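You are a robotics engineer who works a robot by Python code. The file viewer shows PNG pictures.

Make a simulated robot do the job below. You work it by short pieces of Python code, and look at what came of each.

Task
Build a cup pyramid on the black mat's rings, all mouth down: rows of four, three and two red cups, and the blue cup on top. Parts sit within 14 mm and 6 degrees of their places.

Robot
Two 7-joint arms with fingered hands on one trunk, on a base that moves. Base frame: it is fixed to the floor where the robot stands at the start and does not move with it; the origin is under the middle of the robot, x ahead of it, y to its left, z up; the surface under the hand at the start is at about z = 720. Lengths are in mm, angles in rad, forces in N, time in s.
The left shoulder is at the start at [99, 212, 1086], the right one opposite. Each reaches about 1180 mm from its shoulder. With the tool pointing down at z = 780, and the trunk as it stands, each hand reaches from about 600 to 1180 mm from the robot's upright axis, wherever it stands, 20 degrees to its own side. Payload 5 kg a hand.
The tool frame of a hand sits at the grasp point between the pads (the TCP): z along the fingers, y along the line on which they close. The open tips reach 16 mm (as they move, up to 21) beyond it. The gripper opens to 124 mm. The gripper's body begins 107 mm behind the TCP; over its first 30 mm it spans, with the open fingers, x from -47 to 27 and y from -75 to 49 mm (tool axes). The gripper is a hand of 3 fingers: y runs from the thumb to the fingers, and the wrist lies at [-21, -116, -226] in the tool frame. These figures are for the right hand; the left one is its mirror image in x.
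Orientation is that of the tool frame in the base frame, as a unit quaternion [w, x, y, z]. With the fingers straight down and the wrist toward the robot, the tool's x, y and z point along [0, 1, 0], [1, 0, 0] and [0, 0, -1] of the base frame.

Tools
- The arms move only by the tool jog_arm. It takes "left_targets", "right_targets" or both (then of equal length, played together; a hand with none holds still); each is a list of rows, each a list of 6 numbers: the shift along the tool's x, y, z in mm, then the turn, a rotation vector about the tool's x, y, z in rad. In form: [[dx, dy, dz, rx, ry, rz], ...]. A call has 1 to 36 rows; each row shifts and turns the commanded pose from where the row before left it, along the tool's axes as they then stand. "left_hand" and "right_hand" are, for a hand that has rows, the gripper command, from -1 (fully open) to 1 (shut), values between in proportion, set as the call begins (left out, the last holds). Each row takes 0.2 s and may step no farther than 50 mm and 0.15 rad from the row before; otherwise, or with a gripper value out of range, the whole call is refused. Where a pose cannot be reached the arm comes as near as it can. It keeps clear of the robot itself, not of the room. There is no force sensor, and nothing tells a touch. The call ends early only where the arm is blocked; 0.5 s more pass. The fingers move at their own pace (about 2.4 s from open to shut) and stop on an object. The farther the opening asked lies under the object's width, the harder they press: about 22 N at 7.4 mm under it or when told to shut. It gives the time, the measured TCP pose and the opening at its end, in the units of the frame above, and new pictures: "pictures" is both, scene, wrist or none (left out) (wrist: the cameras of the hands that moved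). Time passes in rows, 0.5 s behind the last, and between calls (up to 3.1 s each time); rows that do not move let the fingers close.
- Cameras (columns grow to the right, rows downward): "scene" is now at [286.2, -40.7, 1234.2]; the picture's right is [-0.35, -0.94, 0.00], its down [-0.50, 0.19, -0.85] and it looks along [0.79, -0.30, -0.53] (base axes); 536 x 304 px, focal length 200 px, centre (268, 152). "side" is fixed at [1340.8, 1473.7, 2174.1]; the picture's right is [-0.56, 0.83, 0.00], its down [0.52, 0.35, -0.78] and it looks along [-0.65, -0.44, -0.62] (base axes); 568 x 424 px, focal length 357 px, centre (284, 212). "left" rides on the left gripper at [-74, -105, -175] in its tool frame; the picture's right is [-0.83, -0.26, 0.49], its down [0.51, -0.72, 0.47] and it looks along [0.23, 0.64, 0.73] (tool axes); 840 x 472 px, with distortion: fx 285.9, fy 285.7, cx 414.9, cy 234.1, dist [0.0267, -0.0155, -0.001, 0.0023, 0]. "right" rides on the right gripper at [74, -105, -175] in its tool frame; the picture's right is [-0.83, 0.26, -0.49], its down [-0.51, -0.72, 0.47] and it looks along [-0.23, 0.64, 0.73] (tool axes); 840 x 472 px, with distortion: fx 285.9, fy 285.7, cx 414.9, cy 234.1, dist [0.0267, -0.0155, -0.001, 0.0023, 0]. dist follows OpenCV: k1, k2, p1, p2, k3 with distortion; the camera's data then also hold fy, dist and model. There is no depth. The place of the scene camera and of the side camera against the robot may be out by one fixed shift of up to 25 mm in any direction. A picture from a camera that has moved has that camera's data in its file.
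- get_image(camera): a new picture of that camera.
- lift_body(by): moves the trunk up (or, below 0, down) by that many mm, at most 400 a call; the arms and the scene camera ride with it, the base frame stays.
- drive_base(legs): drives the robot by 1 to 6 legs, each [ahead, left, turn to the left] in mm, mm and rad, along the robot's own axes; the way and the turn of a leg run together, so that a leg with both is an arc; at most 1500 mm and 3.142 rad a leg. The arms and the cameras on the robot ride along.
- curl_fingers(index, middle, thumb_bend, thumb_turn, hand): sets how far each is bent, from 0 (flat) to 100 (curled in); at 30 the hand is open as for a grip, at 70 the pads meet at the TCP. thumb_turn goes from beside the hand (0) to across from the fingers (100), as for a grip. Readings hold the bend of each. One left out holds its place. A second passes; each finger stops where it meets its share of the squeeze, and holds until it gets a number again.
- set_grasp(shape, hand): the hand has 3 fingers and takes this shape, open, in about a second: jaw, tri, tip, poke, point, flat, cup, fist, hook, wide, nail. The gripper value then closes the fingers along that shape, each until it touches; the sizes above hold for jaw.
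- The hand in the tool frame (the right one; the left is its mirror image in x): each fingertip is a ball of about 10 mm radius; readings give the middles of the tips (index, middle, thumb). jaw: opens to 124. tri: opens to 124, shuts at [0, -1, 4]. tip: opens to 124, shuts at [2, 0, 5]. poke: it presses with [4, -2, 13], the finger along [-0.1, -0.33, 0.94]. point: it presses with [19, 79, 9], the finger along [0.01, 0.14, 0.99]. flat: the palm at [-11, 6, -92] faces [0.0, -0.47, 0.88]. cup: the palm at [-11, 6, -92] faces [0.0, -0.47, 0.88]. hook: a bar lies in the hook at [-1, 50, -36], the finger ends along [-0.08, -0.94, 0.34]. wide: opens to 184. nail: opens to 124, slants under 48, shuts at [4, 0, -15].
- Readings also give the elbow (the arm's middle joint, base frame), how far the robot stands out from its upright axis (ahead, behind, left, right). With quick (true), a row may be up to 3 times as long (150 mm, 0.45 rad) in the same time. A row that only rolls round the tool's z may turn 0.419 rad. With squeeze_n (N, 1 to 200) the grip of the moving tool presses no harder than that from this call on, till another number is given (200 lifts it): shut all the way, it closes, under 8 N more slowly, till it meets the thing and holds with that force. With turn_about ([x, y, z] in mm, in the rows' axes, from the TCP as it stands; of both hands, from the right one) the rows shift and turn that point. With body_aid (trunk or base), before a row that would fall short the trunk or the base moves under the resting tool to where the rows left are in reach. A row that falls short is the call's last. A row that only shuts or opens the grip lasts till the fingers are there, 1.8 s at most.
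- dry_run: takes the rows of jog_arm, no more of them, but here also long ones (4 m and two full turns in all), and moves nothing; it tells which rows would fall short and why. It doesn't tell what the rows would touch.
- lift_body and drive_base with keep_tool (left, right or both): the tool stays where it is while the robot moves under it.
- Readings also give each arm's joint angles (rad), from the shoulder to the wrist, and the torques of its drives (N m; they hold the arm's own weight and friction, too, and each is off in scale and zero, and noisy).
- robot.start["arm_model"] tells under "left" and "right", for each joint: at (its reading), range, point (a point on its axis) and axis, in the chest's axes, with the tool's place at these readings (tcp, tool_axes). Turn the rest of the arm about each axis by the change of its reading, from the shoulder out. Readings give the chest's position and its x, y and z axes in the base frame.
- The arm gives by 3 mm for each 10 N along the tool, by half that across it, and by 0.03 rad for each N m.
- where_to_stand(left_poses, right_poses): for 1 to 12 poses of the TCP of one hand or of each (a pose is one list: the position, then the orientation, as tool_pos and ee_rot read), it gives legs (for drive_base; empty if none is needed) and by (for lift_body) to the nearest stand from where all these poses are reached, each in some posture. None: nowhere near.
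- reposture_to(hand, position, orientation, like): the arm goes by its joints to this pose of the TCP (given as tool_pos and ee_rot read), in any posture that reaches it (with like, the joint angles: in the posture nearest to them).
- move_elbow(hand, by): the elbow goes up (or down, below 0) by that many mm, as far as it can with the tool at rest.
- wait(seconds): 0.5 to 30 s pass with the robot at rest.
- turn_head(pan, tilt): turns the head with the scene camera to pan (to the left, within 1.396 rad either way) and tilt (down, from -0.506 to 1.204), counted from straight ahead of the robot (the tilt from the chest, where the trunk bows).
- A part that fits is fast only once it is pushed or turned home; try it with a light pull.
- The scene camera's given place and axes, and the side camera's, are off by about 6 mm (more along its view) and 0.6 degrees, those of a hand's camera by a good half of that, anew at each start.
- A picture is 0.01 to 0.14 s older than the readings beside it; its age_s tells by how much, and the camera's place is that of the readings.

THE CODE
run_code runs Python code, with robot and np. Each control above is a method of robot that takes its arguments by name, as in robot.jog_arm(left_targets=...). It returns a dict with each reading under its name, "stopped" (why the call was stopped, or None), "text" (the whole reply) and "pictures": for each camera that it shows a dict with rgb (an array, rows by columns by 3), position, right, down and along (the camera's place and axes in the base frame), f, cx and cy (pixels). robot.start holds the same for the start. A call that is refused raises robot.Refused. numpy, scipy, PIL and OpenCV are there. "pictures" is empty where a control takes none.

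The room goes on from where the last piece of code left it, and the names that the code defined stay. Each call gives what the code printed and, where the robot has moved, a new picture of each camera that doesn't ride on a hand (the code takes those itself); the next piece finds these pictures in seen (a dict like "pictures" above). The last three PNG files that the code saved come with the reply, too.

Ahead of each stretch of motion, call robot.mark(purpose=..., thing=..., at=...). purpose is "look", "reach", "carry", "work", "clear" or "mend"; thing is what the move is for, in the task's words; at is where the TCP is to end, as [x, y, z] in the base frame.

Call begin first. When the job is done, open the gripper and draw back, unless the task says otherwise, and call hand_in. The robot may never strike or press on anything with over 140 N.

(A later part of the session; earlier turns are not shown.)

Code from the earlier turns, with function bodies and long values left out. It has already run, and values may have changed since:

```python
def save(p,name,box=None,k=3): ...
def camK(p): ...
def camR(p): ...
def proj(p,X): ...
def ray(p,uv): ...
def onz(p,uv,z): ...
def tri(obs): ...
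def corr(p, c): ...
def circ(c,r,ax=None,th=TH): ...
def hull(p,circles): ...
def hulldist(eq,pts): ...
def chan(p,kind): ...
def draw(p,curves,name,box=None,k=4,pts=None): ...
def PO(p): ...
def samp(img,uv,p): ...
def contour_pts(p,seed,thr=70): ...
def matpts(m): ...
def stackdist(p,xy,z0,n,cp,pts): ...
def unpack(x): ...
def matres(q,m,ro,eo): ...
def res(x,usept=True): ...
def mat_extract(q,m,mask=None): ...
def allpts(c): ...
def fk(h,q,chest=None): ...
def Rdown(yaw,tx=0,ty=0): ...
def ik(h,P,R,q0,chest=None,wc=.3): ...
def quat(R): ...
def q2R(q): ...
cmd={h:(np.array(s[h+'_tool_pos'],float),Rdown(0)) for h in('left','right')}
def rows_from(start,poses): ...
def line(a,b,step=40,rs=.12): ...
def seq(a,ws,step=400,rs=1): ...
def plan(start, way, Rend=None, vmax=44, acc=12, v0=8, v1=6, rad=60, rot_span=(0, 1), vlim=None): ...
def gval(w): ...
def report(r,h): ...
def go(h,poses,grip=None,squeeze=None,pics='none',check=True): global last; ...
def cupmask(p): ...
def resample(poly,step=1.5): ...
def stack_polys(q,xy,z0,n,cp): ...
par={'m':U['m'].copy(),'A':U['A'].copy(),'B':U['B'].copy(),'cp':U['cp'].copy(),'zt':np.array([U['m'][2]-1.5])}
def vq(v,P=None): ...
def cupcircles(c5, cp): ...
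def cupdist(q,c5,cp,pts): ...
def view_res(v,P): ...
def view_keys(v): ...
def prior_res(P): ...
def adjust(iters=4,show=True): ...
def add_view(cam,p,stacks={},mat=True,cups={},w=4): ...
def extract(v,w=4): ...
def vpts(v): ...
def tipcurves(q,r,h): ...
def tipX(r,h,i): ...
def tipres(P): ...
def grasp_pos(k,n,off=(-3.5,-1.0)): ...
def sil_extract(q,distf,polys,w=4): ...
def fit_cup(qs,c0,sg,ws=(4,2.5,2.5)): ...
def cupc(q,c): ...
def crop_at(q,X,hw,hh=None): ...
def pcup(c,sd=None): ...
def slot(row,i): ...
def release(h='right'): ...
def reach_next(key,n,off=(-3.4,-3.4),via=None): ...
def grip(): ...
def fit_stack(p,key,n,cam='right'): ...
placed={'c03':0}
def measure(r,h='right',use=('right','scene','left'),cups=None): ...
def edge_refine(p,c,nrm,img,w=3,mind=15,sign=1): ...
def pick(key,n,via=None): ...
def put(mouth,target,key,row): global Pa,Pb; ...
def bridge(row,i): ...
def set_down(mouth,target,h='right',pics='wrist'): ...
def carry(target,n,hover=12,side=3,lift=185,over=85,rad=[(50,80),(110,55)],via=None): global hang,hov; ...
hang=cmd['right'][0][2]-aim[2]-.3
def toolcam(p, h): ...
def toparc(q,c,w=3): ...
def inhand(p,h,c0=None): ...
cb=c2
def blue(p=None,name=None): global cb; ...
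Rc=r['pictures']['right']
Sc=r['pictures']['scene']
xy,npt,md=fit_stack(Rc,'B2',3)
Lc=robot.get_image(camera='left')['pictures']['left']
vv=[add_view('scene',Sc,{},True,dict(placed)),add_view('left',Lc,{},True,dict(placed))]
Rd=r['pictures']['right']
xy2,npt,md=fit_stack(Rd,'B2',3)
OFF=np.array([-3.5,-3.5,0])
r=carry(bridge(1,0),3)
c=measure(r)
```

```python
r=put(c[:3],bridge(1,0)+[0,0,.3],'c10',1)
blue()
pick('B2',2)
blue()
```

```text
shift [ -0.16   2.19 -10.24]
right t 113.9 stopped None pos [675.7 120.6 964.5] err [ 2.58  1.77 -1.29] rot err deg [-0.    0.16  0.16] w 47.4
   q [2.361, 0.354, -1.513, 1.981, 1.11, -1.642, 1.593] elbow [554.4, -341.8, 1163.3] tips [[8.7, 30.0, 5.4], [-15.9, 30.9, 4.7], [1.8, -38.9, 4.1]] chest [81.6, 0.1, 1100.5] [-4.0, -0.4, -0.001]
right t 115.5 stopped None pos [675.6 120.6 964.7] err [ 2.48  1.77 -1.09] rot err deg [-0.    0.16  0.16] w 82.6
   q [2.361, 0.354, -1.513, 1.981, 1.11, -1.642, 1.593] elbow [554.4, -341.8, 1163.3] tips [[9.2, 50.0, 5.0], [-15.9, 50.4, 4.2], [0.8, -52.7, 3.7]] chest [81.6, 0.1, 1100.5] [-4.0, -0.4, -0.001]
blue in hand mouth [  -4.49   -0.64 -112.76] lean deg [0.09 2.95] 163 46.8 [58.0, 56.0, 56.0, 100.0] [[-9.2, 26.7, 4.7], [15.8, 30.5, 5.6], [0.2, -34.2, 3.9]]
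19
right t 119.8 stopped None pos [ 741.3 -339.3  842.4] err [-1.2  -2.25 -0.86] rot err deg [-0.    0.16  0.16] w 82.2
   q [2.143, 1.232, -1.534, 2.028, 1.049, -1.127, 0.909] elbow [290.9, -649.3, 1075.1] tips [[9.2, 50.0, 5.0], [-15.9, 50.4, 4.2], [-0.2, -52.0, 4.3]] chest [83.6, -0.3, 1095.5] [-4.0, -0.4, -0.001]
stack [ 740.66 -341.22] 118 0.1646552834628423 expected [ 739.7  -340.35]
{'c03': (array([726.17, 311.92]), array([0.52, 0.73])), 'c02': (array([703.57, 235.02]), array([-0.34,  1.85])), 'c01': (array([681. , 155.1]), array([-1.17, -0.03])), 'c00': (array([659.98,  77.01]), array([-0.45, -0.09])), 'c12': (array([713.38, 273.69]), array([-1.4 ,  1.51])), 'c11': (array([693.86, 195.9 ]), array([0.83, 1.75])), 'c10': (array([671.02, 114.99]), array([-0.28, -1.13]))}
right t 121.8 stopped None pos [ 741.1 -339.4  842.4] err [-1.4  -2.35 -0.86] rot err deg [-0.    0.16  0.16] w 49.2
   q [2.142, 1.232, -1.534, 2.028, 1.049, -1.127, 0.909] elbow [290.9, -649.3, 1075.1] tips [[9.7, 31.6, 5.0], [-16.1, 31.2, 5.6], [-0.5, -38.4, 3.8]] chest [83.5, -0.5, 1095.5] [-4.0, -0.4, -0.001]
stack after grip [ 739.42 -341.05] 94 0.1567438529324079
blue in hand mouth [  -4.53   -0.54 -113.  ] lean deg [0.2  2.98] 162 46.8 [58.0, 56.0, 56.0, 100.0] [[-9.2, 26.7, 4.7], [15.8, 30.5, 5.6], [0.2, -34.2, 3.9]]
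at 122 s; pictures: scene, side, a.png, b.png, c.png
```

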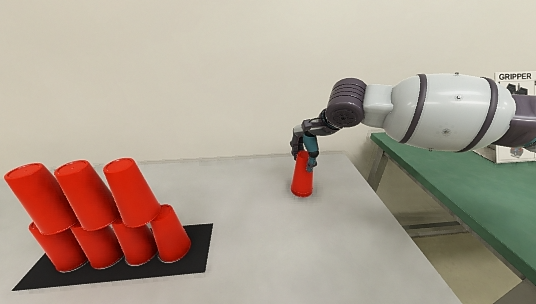

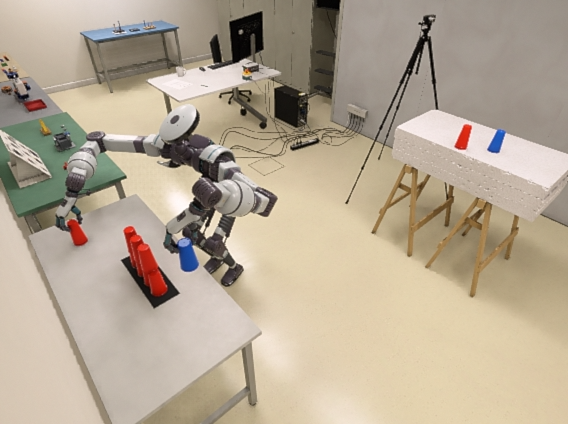

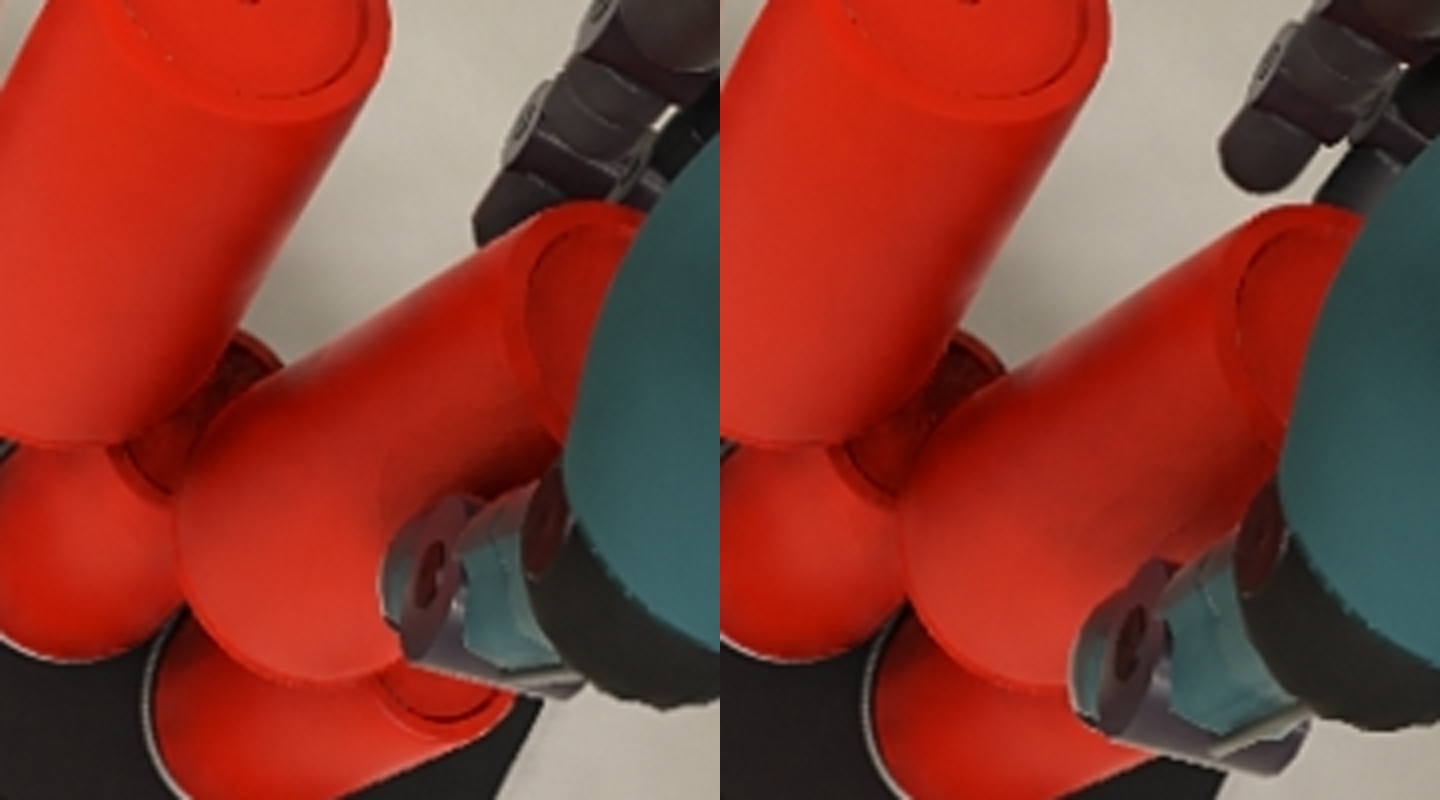

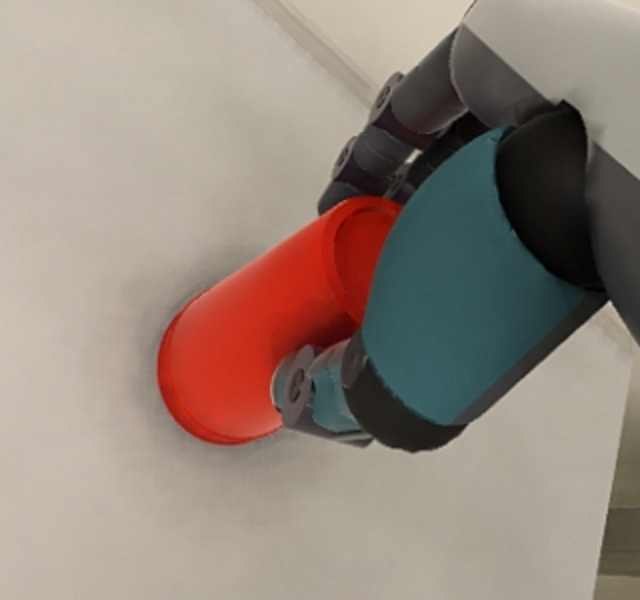

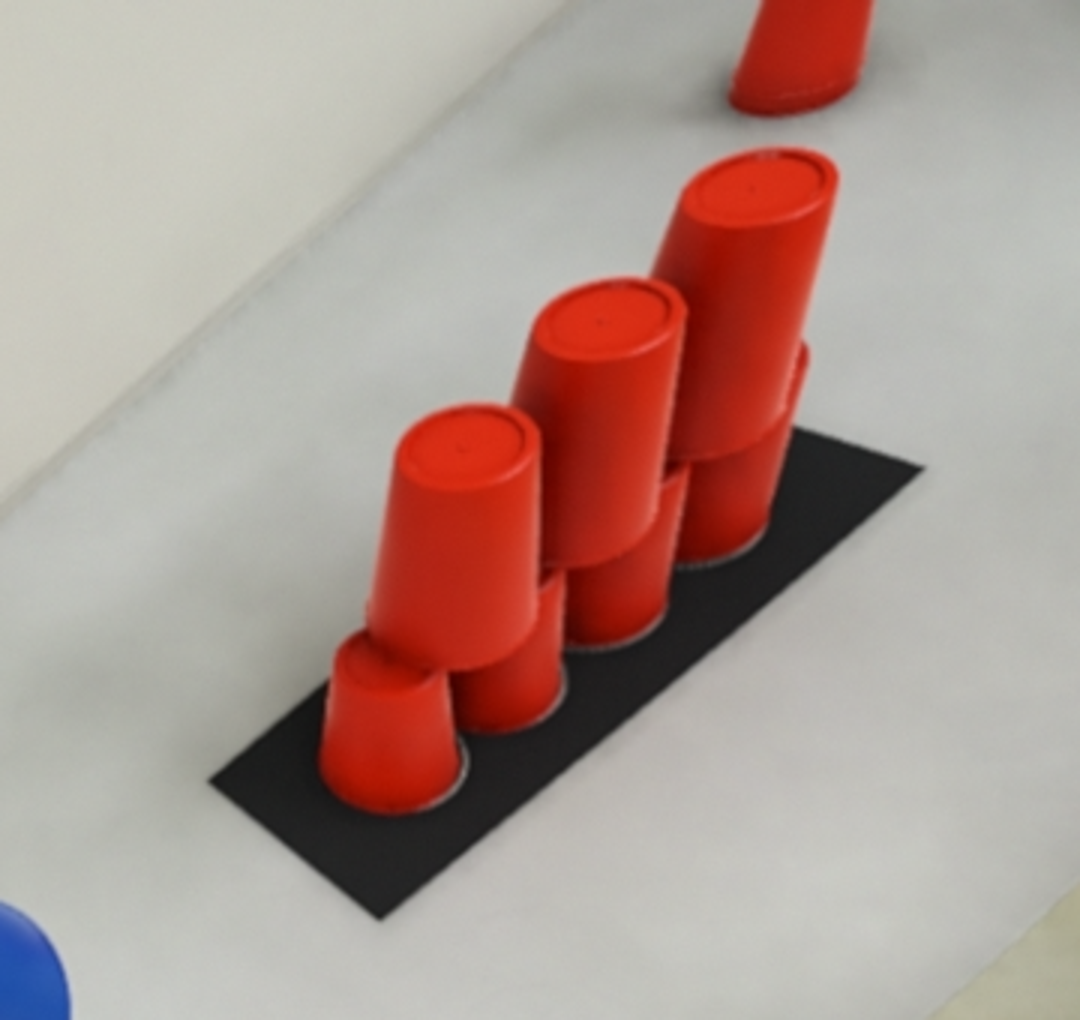

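```python
def clearance(ps,start,off,hang):
    H=par['cp'][0]; P=np.array([start]+[p for p,_ in ps]); P=np.vstack([np.linspace(a,b,8) for a,b in zip(P[:-1],P[1:])]); out={}
    for k,row in placed.items():
        z0=par['m'][2]+row*H; m=P+off-[0,0,hang]; d=np.linalg.norm(m[:,:2]-par[k],axis=1); dz=m[:,2]-(z0+H)
        rad=np.interp(m[:,2],[z0,z0+H],[38.3,25.5]); gap=d-38.3-rad
        cl=np.where(dz>0,np.hypot(np.clip(gap,0,None),dz),gap); i=cl[:-30].argmin(); out[k]=(round(float(cl[i])),round(float(cl.min())))
    return out
def carry2(target,n,way,rad,hover=12,side=3,over=60,move=True):
    global hang,hov
    _,_,u,_=matpts(par['m'])
    p0=cmd['right'][0]; hang=p0[2]-(par['zt'][0]+(n-1)*par['cp'][4])-.5
    place=target-OFF+[0,0,hang]; hov=place+[0,0,hover]-u*side
    ps=plan(cmd['right'],way+[hov+[0,0,over]-u*side*3,hov],rad=rad,v0=4,acc=9,vlim=lambda sg,L:2.5+.42*(L-sg)); print(len(ps),clearance(ps,p0,OFF,hang))
    if not move: print(np.array([p for p,_ in ps]).round()); print(robot.dry_run(right_targets=rows_from(cmd['right'],ps))['text']); return
    robot.mark(purpose='carry',thing='red cup',at=place.tolist())
    return go('right',ps,pics='both')
OFF=np.array([-2.8,-3.0,0]); p0=cmd['right'][0]
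way=[p0+[0,0,250],[715,-40,1172]]; rad=[(115,120),(100,100),(90,45)]
carry2(bridge(2,1),2,way,rad,side=0,move=False)
```

```text
26 {'c03': (172, 148), 'c02': (171, 147), 'c01': (172, 148), 'c00': (197, 178), 'c12': (36, 12), 'c11': (36, 12), 'c10': (69, 62)}
[[ 742. -337.  852.]
 [ 742. -337.  869.]
 [ 742. -337.  895.]
 [ 742. -337.  929.]
 [ 742. -337.  972.]
 [ 742. -334. 1015.]
 [ 741. -319. 1056.]
 [ 738. -292. 1089.]
 [ 735. -255. 1112.]
 [ 731. -214. 1126.]
 [ 727. -172. 1137.]
 [ 723. -130. 1148.]
 [ 720.  -88. 1158.]
 [ 717.  -45. 1165.]
 [ 714.   -2. 1169.]
 [ 713.   41. 1172.]
 [ 711.   85. 1172.]
 [ 710.  128. 1172.]
 [ 708.  172. 1171.]
 [ 707.  208. 1164.]
 [ 707.  228. 1151.]
 [ 706.  236. 1137.]
 [ 706.  238. 1126.]
 [ 706.  238. 1119.]
 [ 706.  238. 1115.]
 [ 706.  238. 1112.]]
every row is in reach
right fingertips at the last pose, as now bent (base frame): [[739.0, 247.0, 1107.0], [739.0, 222.0, 1107.0], [669.0, 238.0, 1108.0]]
at 122 s; pictures: scene, side
```

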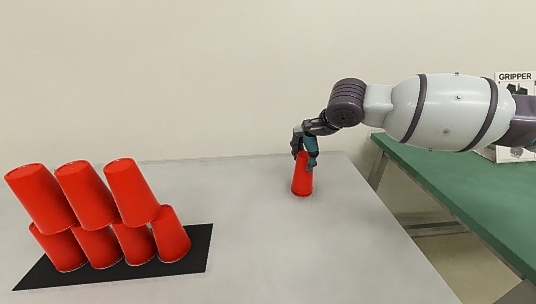

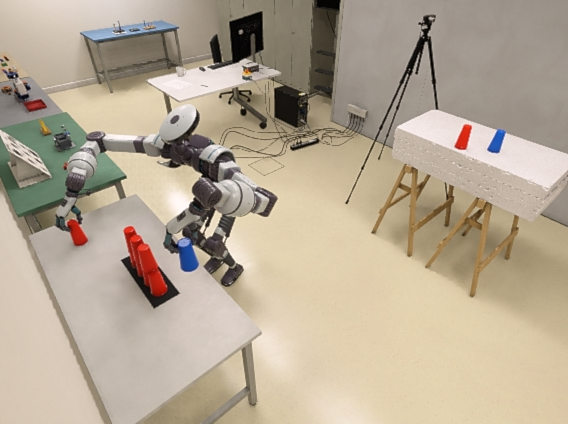

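```python
r=carry2(bridge(2,1),2,way,rad,side=0)
c=measure(r); print('aim',bridge(2,1)); blue()
```

```text
26 {'c03': (172, 148), 'c02': (171, 147), 'c01': (172, 148), 'c00': (197, 178), 'c12': (36, 12), 'c11': (36, 12), 'c10': (69, 62)}
right t 127.4 stopped None pos [ 706.4  237.2 1111.2] err [-0.02 -0.59 -0.4 ] rot err deg [-0.    0.16  0.16] w 45.3
   q [2.564, 0.087, -1.447, 1.58, 1.29, -1.667, 1.459] elbow [544.9, -216.8, 1261.6] tips [[9.1, 30.2, 5.2], [-17.6, 31.0, 5.4], [1.0, -38.4, 3.3]] chest [83.3, 0.5, 1098.3] [-4.0, -0.4, -0.001]
expected [ 703.62  234.79 1005.14] 
hand cam mouth [ 705.19  234.01 1005.22] lean deg [0.11 0.23] +- [2.02 1.22 1.  ] [0.79 0.46]
all mouth [ 701.83  235.92 1003.7 ] lean deg [ 0.84 -0.12] +- [0.17 0.21 0.28] [0.14 0.16] [41, 54, 70] [341, 355, 379]
{'c03': array([726.21, 311.93]), 'c02': array([703.6 , 235.01]), 'c01': array([681.02, 155.17]), 'c00': array([660.01,  77.04]), 'c12': array([713.4 , 273.67]), 'c11': array([693.88, 195.88]), 'c10': array([671.07, 114.98])} H 135.02483335390593 matz 723.0991023749265
aim [703.64 234.77 993.15]
blue in hand mouth [  -4.45   -0.49 -113.23] lean deg [0.23 3.  ] 155 46.8 [58.0, 56.0, 56.0, 100.0] [[-9.2, 26.7, 4.7], [15.8, 30.5, 5.6], [0.2, -34.2, 3.9]]
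at 127 s; pictures: scene, side, a.png, b.png, c.png
```

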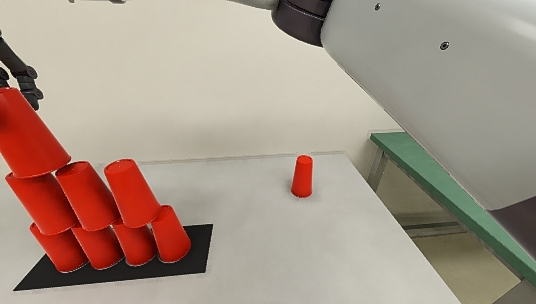

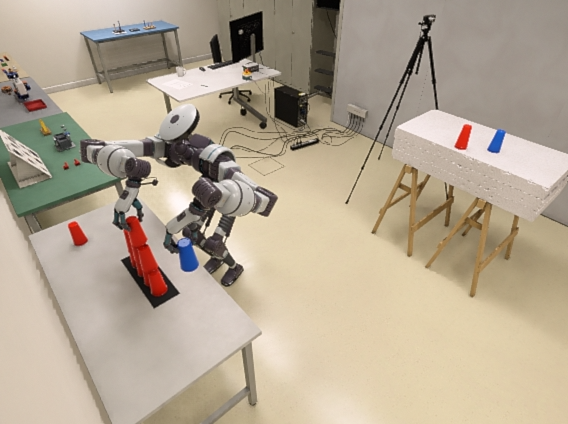

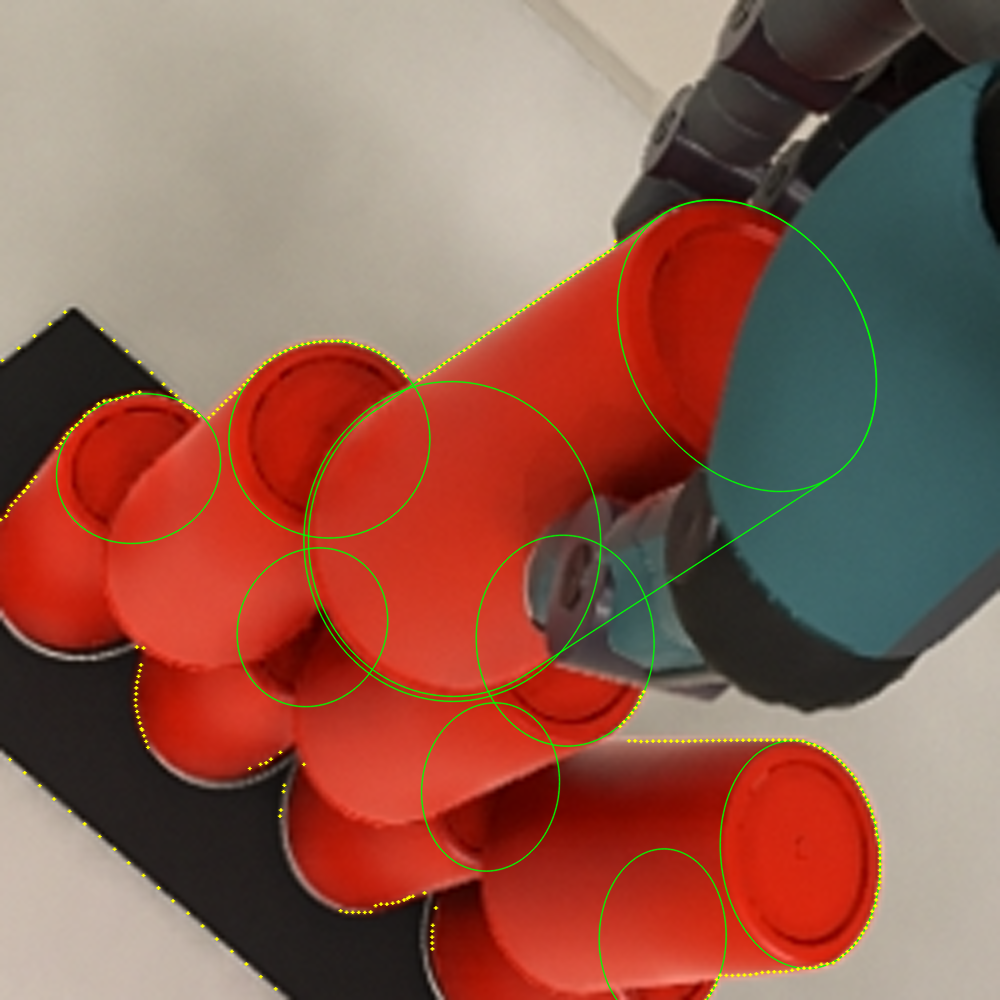

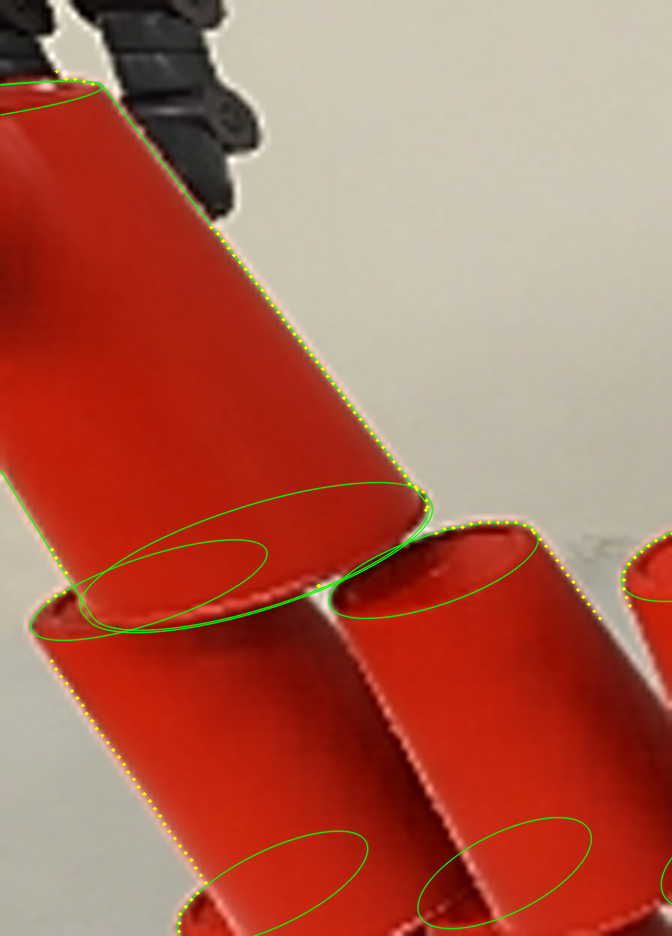

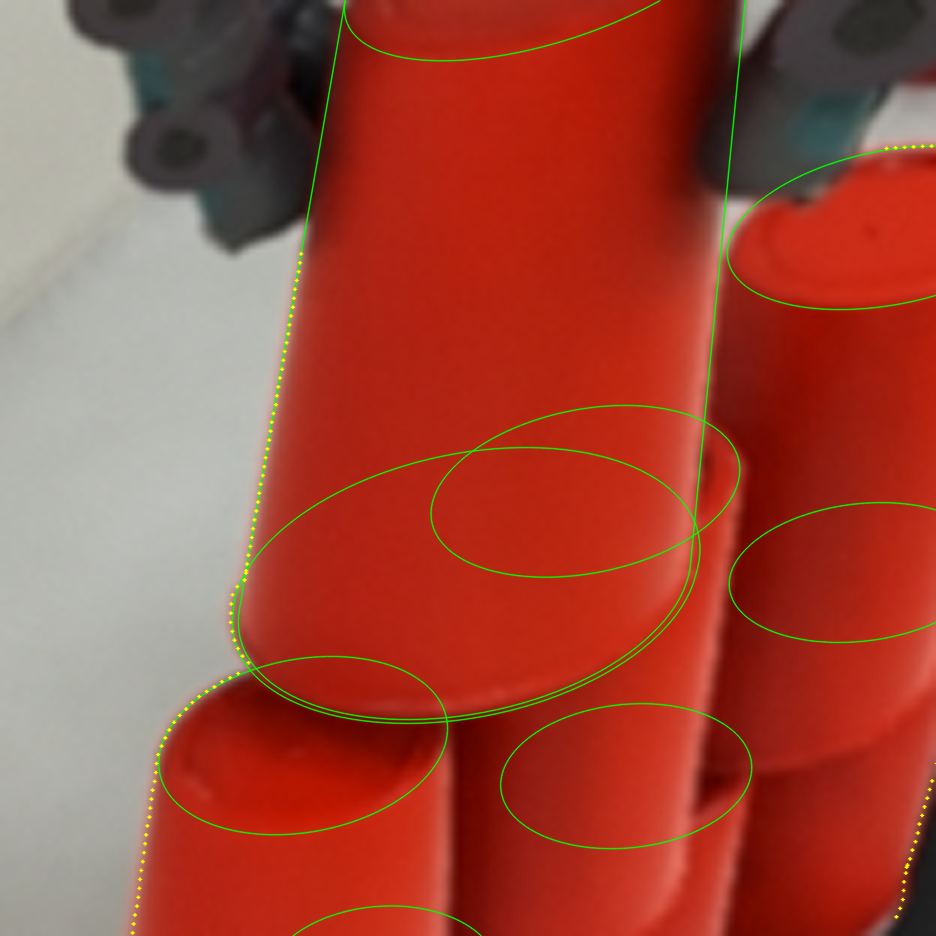

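```python
r=put([702.3,235.6,1004.0],bridge(2,1)+[0,.3,.2],'c21',2)
blue()
pick('B2',1)
blue()
```

```text
shift [  1.34  -0.53 -10.65]
right t 128.3 stopped None pos [ 707.2  238.6 1101.8] err [-0.56  1.34  0.85] rot err deg [-0.08  0.08  0.16] w 45.3
   q [2.552, 0.089, -1.454, 1.59, 1.278, -1.662, 1.47] elbow [546.8, -217.3, 1255.5] tips [[9.1, 30.2, 5.2], [-17.6, 31.0, 5.4], [1.0, -38.4, 3.3]] chest [83.1, 0.5, 1098.3] [-4.0, -0.4, -0.001]
right t 130.2 stopped None pos [ 707.3  238.6 1101.4] err [-0.46  1.34  0.45] rot err deg [-0.    0.16  0.16] w 83.4
   q [2.552, 0.089, -1.454, 1.59, 1.279, -1.662, 1.47] elbow [546.8, -217.3, 1255.5] tips [[7.8, 50.8, 5.8], [-16.2, 50.9, 4.9], [0.3, -51.2, 3.7]] chest [83.2, 0.5, 1098.3] [-4.0, -0.4, -0.001]
blue in hand mouth [  -4.45   -0.48 -113.24] lean deg [0.23 2.99] 157 46.8 [58.0, 56.0, 56.0, 100.0] [[-9.2, 26.7, 4.7], [15.8, 30.5, 5.6], [0.2, -34.2, 3.9]]
22
right t 135.0 stopped None pos [ 744.6 -338.   827.8] err [ 2.38 -0.25 -0.45] rot err deg [-0.    0.16  0.16] w 84.0
   q [2.155, 1.225, -1.585, 2.018, 1.03, -1.096, 0.927] elbow [292.3, -650.0, 1075.6] tips [[7.8, 50.8, 5.8], [-16.2, 50.9, 4.9], [0.3, -51.2, 3.7]] chest [83.4, 0.2, 1096.4] [-4.0, -0.4, -0.001]
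stack [ 738.26 -341.69] 101 0.11985033300450709 expected [ 739.42 -341.05]
{'c03': (array([726.21, 311.91]), array([0.5 , 0.71])), 'c02': (array([703.6 , 235.01]), array([-0.35,  1.83])), 'c01': (array([681.01, 155.21]), array([-1.2 ,  0.06])), 'c00': (array([660.01,  77.07]), array([-0.45, -0.05])), 'c12': (array([713.43, 273.66]), array([-1.4 ,  1.47])), 'c11': (array([693.91, 195.88]), array([0.83, 1.72])), 'c10': (array([671.08, 115.02]), array([-0.26, -1.12])), 'c21': (array([703.19, 235.69]), array([-0.77,  2.51]))}
right t 136.9 stopped None pos [ 744.7 -337.9  828.2] err [ 2.48 -0.15 -0.05] rot err deg [-0.    0.16  0.16] w 50.2
   q [2.155, 1.225, -1.583, 2.019, 1.03, -1.096, 0.927] elbow [292.3, -650.0, 1075.6] tips [[7.9, 33.2, 4.7], [-15.9, 33.9, 4.5], [-0.4, -38.0, 3.5]] chest [83.5, 0.2, 1096.3] [-4.0, -0.4, -0.001]
stack after grip [ 741.9  -341.93] 82 0.19283528729991062
blue in hand mouth [  -4.44   -0.35 -113.2 ] lean deg [0.21 2.92] 157 46.8 [58.0, 56.0, 56.0, 100.0] [[-9.2, 26.7, 4.7], [15.8, 30.5, 5.6], [0.2, -34.2, 3.9]]
at 137 s; pictures: scene, side, a.png, b.png, c.png
```

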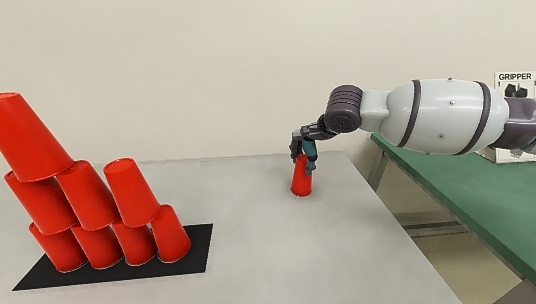

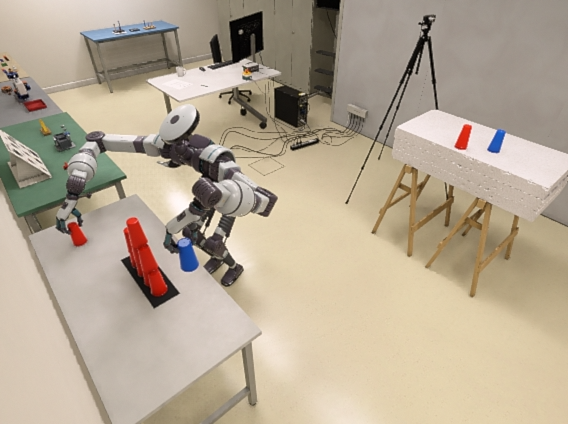

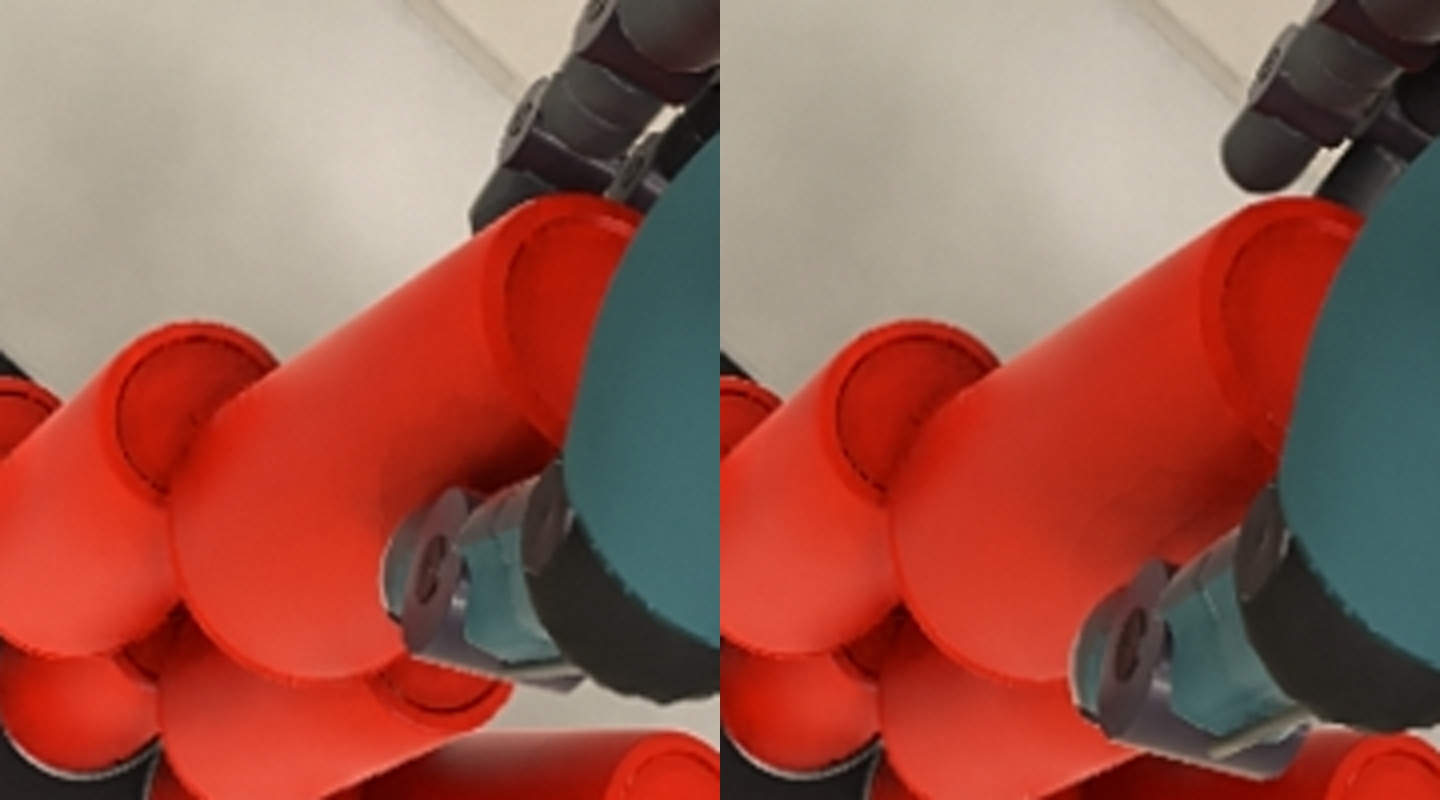

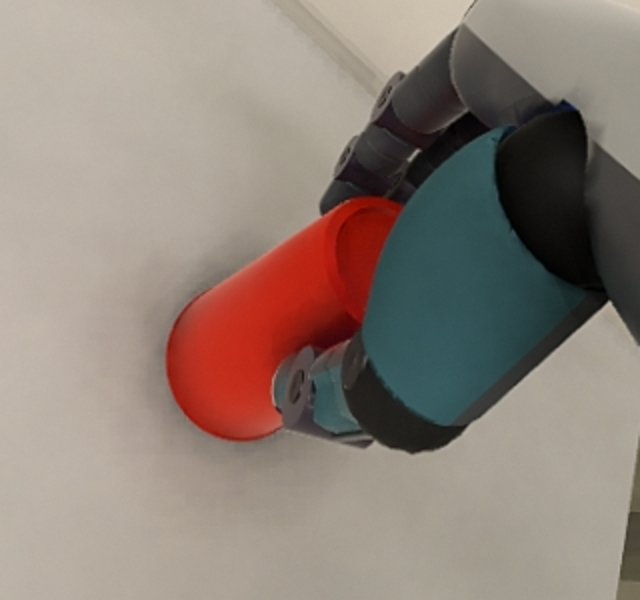

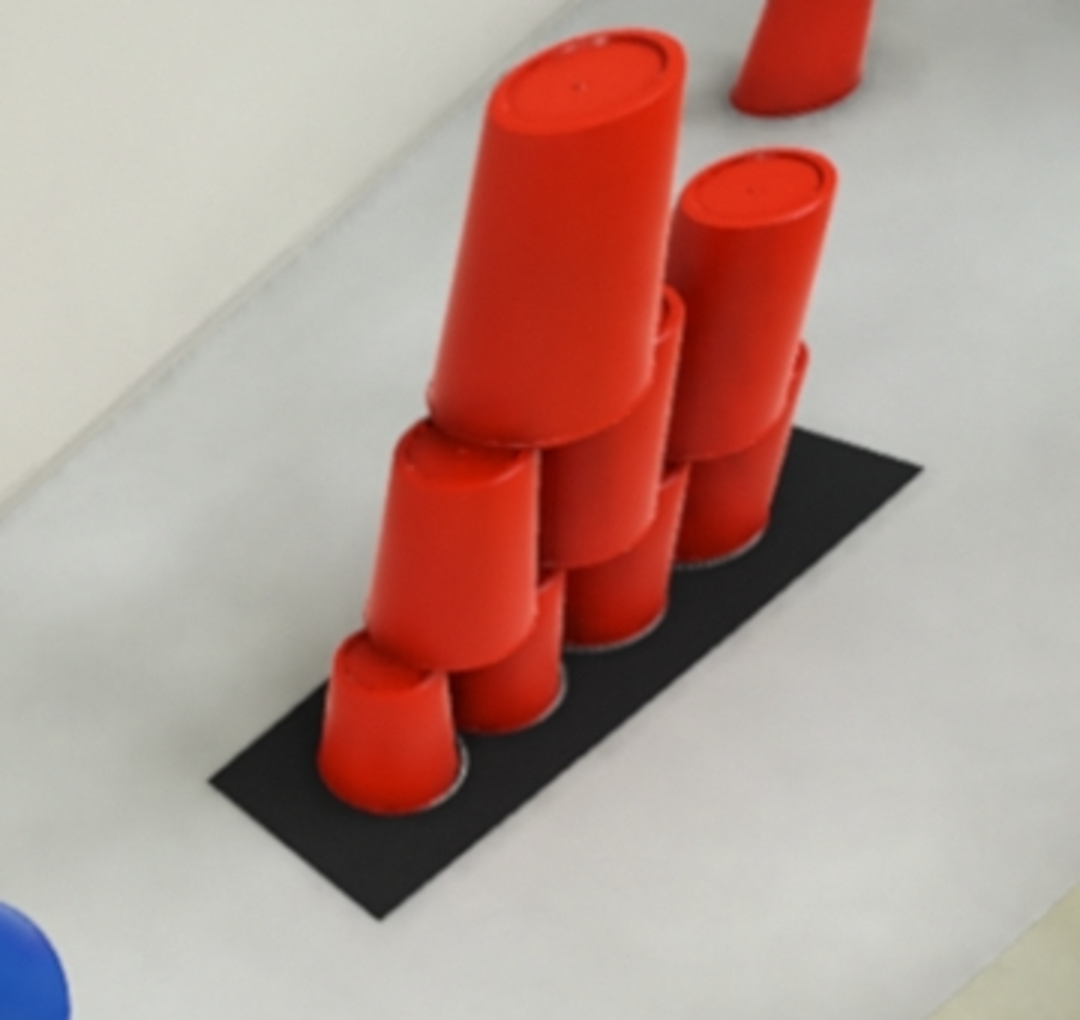

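```python
OFF=np.array([-2.3,-3.6,0]); p0=cmd['right'][0]
way=[p0+[0,0,130],[695,-50,1170]]; rad=[(90,120),(110,80),(80,45)]
_,_,u,_=matpts(par['m']); hg=p0[2]-par['zt'][0]-.5; hv=bridge(2,0)-OFF+[0,0,hg+12]-u*3
cl=clearance(plan(cmd['right'],way+[hv+[0,0,60]-u*9,hv],rad=rad,v0=4,acc=9,vlim=lambda sg,L:2.5+.42*(L-sg)),p0,OFF,hg); print(cl)
assert min(v[1] for v in cl.values())>=9 and cl['c10'][0]>25
r=carry2(bridge(2,0),1,way,rad,side=3)
c=measure(r); print('aim',bridge(2,0)); blue()
```

```text
{'c03': (201, 179), 'c02': (172, 149), 'c01': (171, 147), 'c00': (171, 148), 'c12': (75, 63), 'c11': (35, 12), 'c10': (35, 12), 'c21': (17, 10)}
23 {'c03': (201, 179), 'c02': (172, 149), 'c01': (171, 147), 'c00': (171, 148), 'c12': (75, 63), 'c11': (35, 12), 'c10': (35, 12), 'c21': (17, 10)}
right t 142.0 stopped None pos [ 687.1  156.6 1111.6] err [ 3.11  0.44 -0.09] rot err deg [-0.    0.16  0.16] w 48.0
   q [2.574, 0.262, -1.442, 1.778, 1.325, -1.677, 1.484] elbow [537.9, -300.3, 1262.5] tips [[8.8, 32.2, 5.1], [-16.2, 32.2, 5.2], [0.4, -36.3, 4.0]] chest [82.9, -0.5, 1097.9] [-4.0, -0.4, -0.001]
expected [ 681.69  152.56 1005.16] 
hand cam mouth [ 683.46  152.64 1005.23] lean deg [-0.19 -0.35] +- [1.94 1.24 1.  ] [0.84 0.51]
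all mouth [ 683.58  152.83 1004.37] lean deg [-0.73 -0.16] +- [0.32 0.25 0.47] [0.34 0.22] [44, 56, 29] [400, 329, 443]
{'c03': array([726.19, 311.91]), 'c02': array([703.58, 235.02]), 'c01': array([680.98, 155.28]), 'c00': array([659.99,  77.09]), 'c12': array([713.42, 273.66]), 'c11': array([693.9 , 195.89]), 'c10': array([671.04, 114.99]), 'c21': array([703.14, 235.48])} H 135.0333945156672 matz 723.1267452246188
aim [682.47 155.44 993.19]
blue in hand mouth [  -4.55   -0.32 -112.73] lean deg [0.04 2.76] 164 46.8 [58.0, 56.0, 56.0, 100.0] [[-9.2, 26.7, 4.7], [15.8, 30.5, 5.6], [0.2, -34.2, 3.9]]
at 142 s; pictures: scene, side, a.png, b.png, c.png
```

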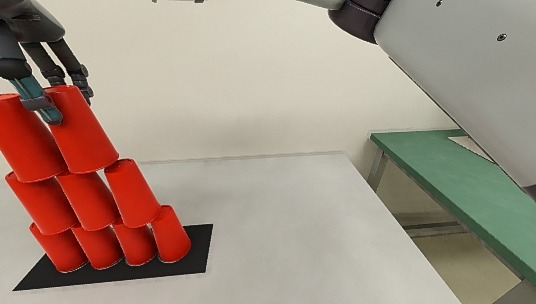

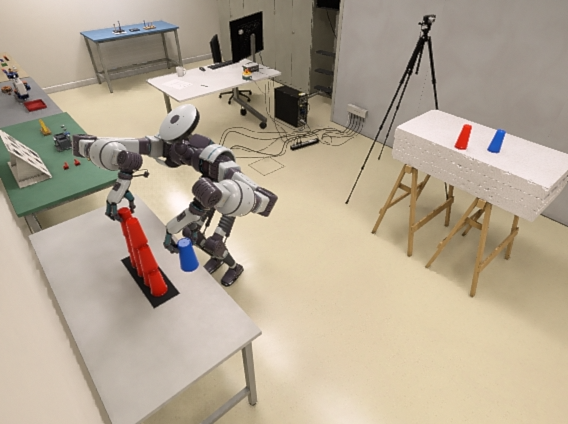

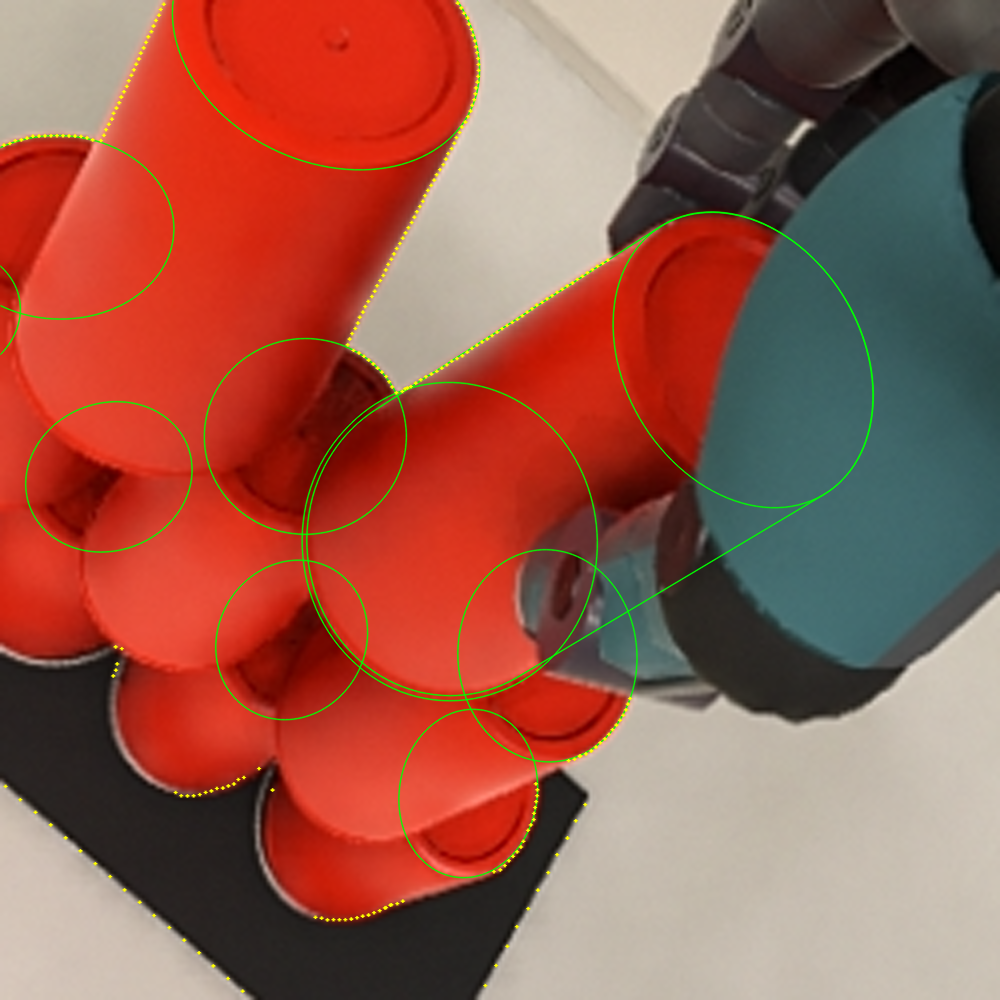

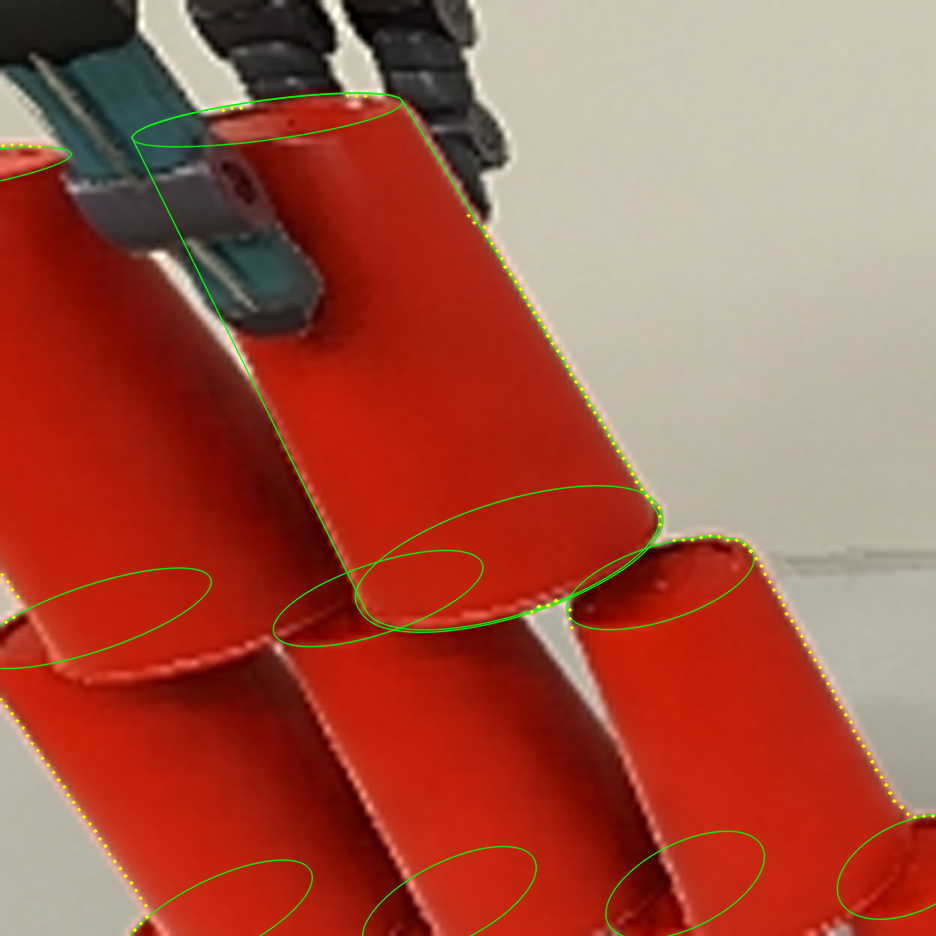

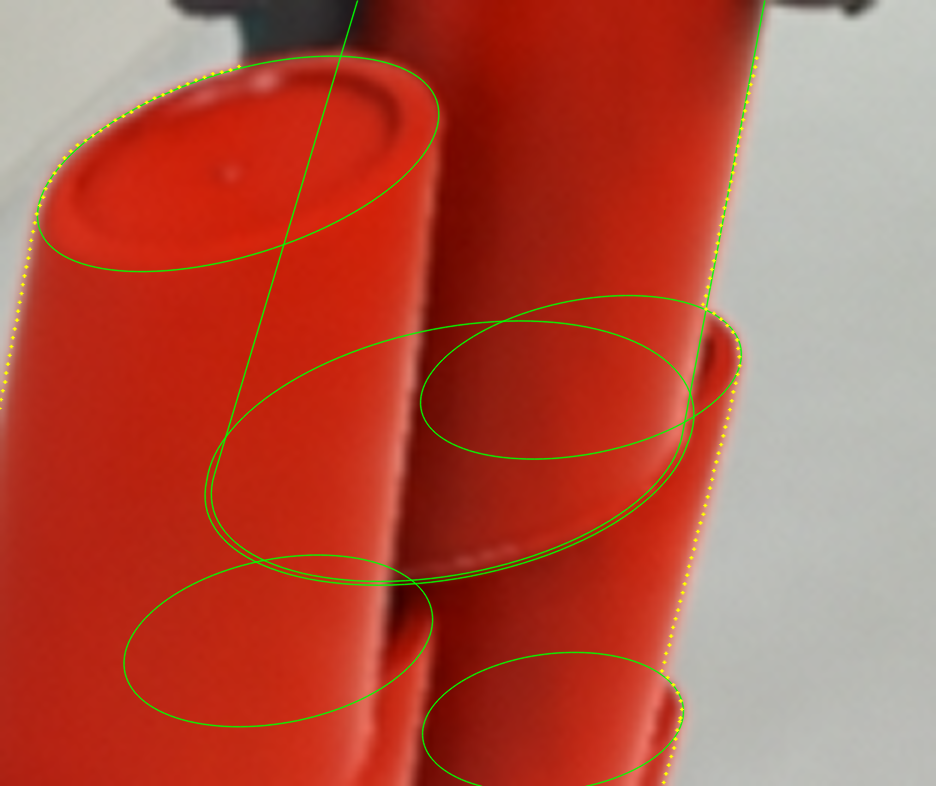

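```python
r=put([683.6,152.8,1004.5],bridge(2,0)+[0,0,.2],'c20',2)
blue()
p0=cmd['right'][0]; parkR=np.array([640.,-110,1225])
robot.mark(purpose='clear',thing='red cup',at=parkR.tolist())
r=go('right',plan(cmd['right'],[p0+[0,0,122],parkR],rad=[(62,90)],acc=10),pics='both')
Rc=r['pictures']['right']; Sc=r['pictures']['scene']; Lc=robot.get_image(camera='left')['pictures']['left']; blue(Lc)
vv=[add_view(cc,p,{},True,dict(placed)) for cc,p in(('scene',Sc),('left',Lc),('right',Rc))]; adjust(2,False); [extract(v,2.5) for v in vv]; adjust(2,False)
print({k:(par[k],par[k]-slot(int(k[1]),int(k[2]))[:2]) for k in placed})
save(Rc,'b.png',None,2); save(Lc,'c.png',(480,0,840,340),3)
```

```text
shift [ -1.13   2.64 -11.11]
right t 142.9 stopped None pos [ 684.5  157.8 1100.1] err [ 1.64 -1.   -0.48] rot err deg [-0.08  0.08  0.16] w 46.1
   q [2.564, 0.258, -1.447, 1.791, 1.312, -1.676, 1.497] elbow [540.3, -298.5, 1258.7] tips [[10.0, 31.8, 5.0], [-15.6, 32.0, 4.6], [-0.1, -37.6, 4.4]] chest [82.7, -0.6, 1098.0] [-4.0, -0.4, -0.001]
right t 144.4 stopped None pos [ 684.1  159.2 1100.2] err [ 1.24  0.4  -0.38] rot err deg [-0.    0.16  0.16] w 82.9
   q [2.562, 0.258, -1.447, 1.791, 1.312, -1.674, 1.499] elbow [541.4, -300.7, 1256.0] tips [[9.3, 49.7, 5.0], [-14.9, 49.7, 5.4], [-0.3, -52.8, 5.0]] chest [82.9, -0.5, 1097.9] [-4.0, -0.4, -0.001]
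blue in hand mouth [  -4.42   -0.29 -113.22] lean deg [0.19 2.87] 156 46.8 [58.0, 56.0, 56.0, 100.0] [[-9.2, 26.7, 4.7], [15.8, 30.5, 5.6], [0.2, -34.2, 3.9]]
right t 147.3 stopped None pos [ 641.7 -107.7 1226.6] err [1.7 2.3 1.6] rot err deg [-0.    0.16  0.16] w 82.8
   q [2.665, 0.761, -1.265, 1.974, 1.518, -1.784, 1.185] elbow [423.0, -515.7, 1259.5] tips [[9.3, 49.7, 5.0], [-14.9, 49.7, 5.4], [-0.3, -52.8, 5.0]] chest [83.0, -0.5, 1097.9] [-4.0, -0.4, -0.001]
blue in hand mouth [  -4.44   -0.25 -113.17] lean deg [0.19 2.85] 154 46.8 [58.0, 56.0, 56.0, 100.0] [[-9.2, 26.7, 4.7], [15.8, 30.5, 5.6], [0.2, -34.2, 3.9]]
{'c03': (array([726.21, 311.91]), array([0.47, 0.71])), 'c02': (array([703.6 , 235.02]), array([-0.38,  1.84])), 'c01': (array([681. , 155.3]), array([-1.22,  0.15])), 'c00': (array([660.02,  77.12]), array([-0.45, -0.01])), 'c12': (array([713.44, 273.65]), array([-1.42,  1.46])), 'c11': (array([693.92, 195.89]), array([0.82, 1.72])), 'c10': (array([671.09, 115.04]), array([-0.25, -1.1 ])), 'c21': (array([703.15, 235.5 ]), array([-0.83,  2.32])), 'c20': (array([680.91, 154.18]), array([-1.31, -0.98]))}
at 147 s; pictures: scene, side, a.png, b.png, c.png
```

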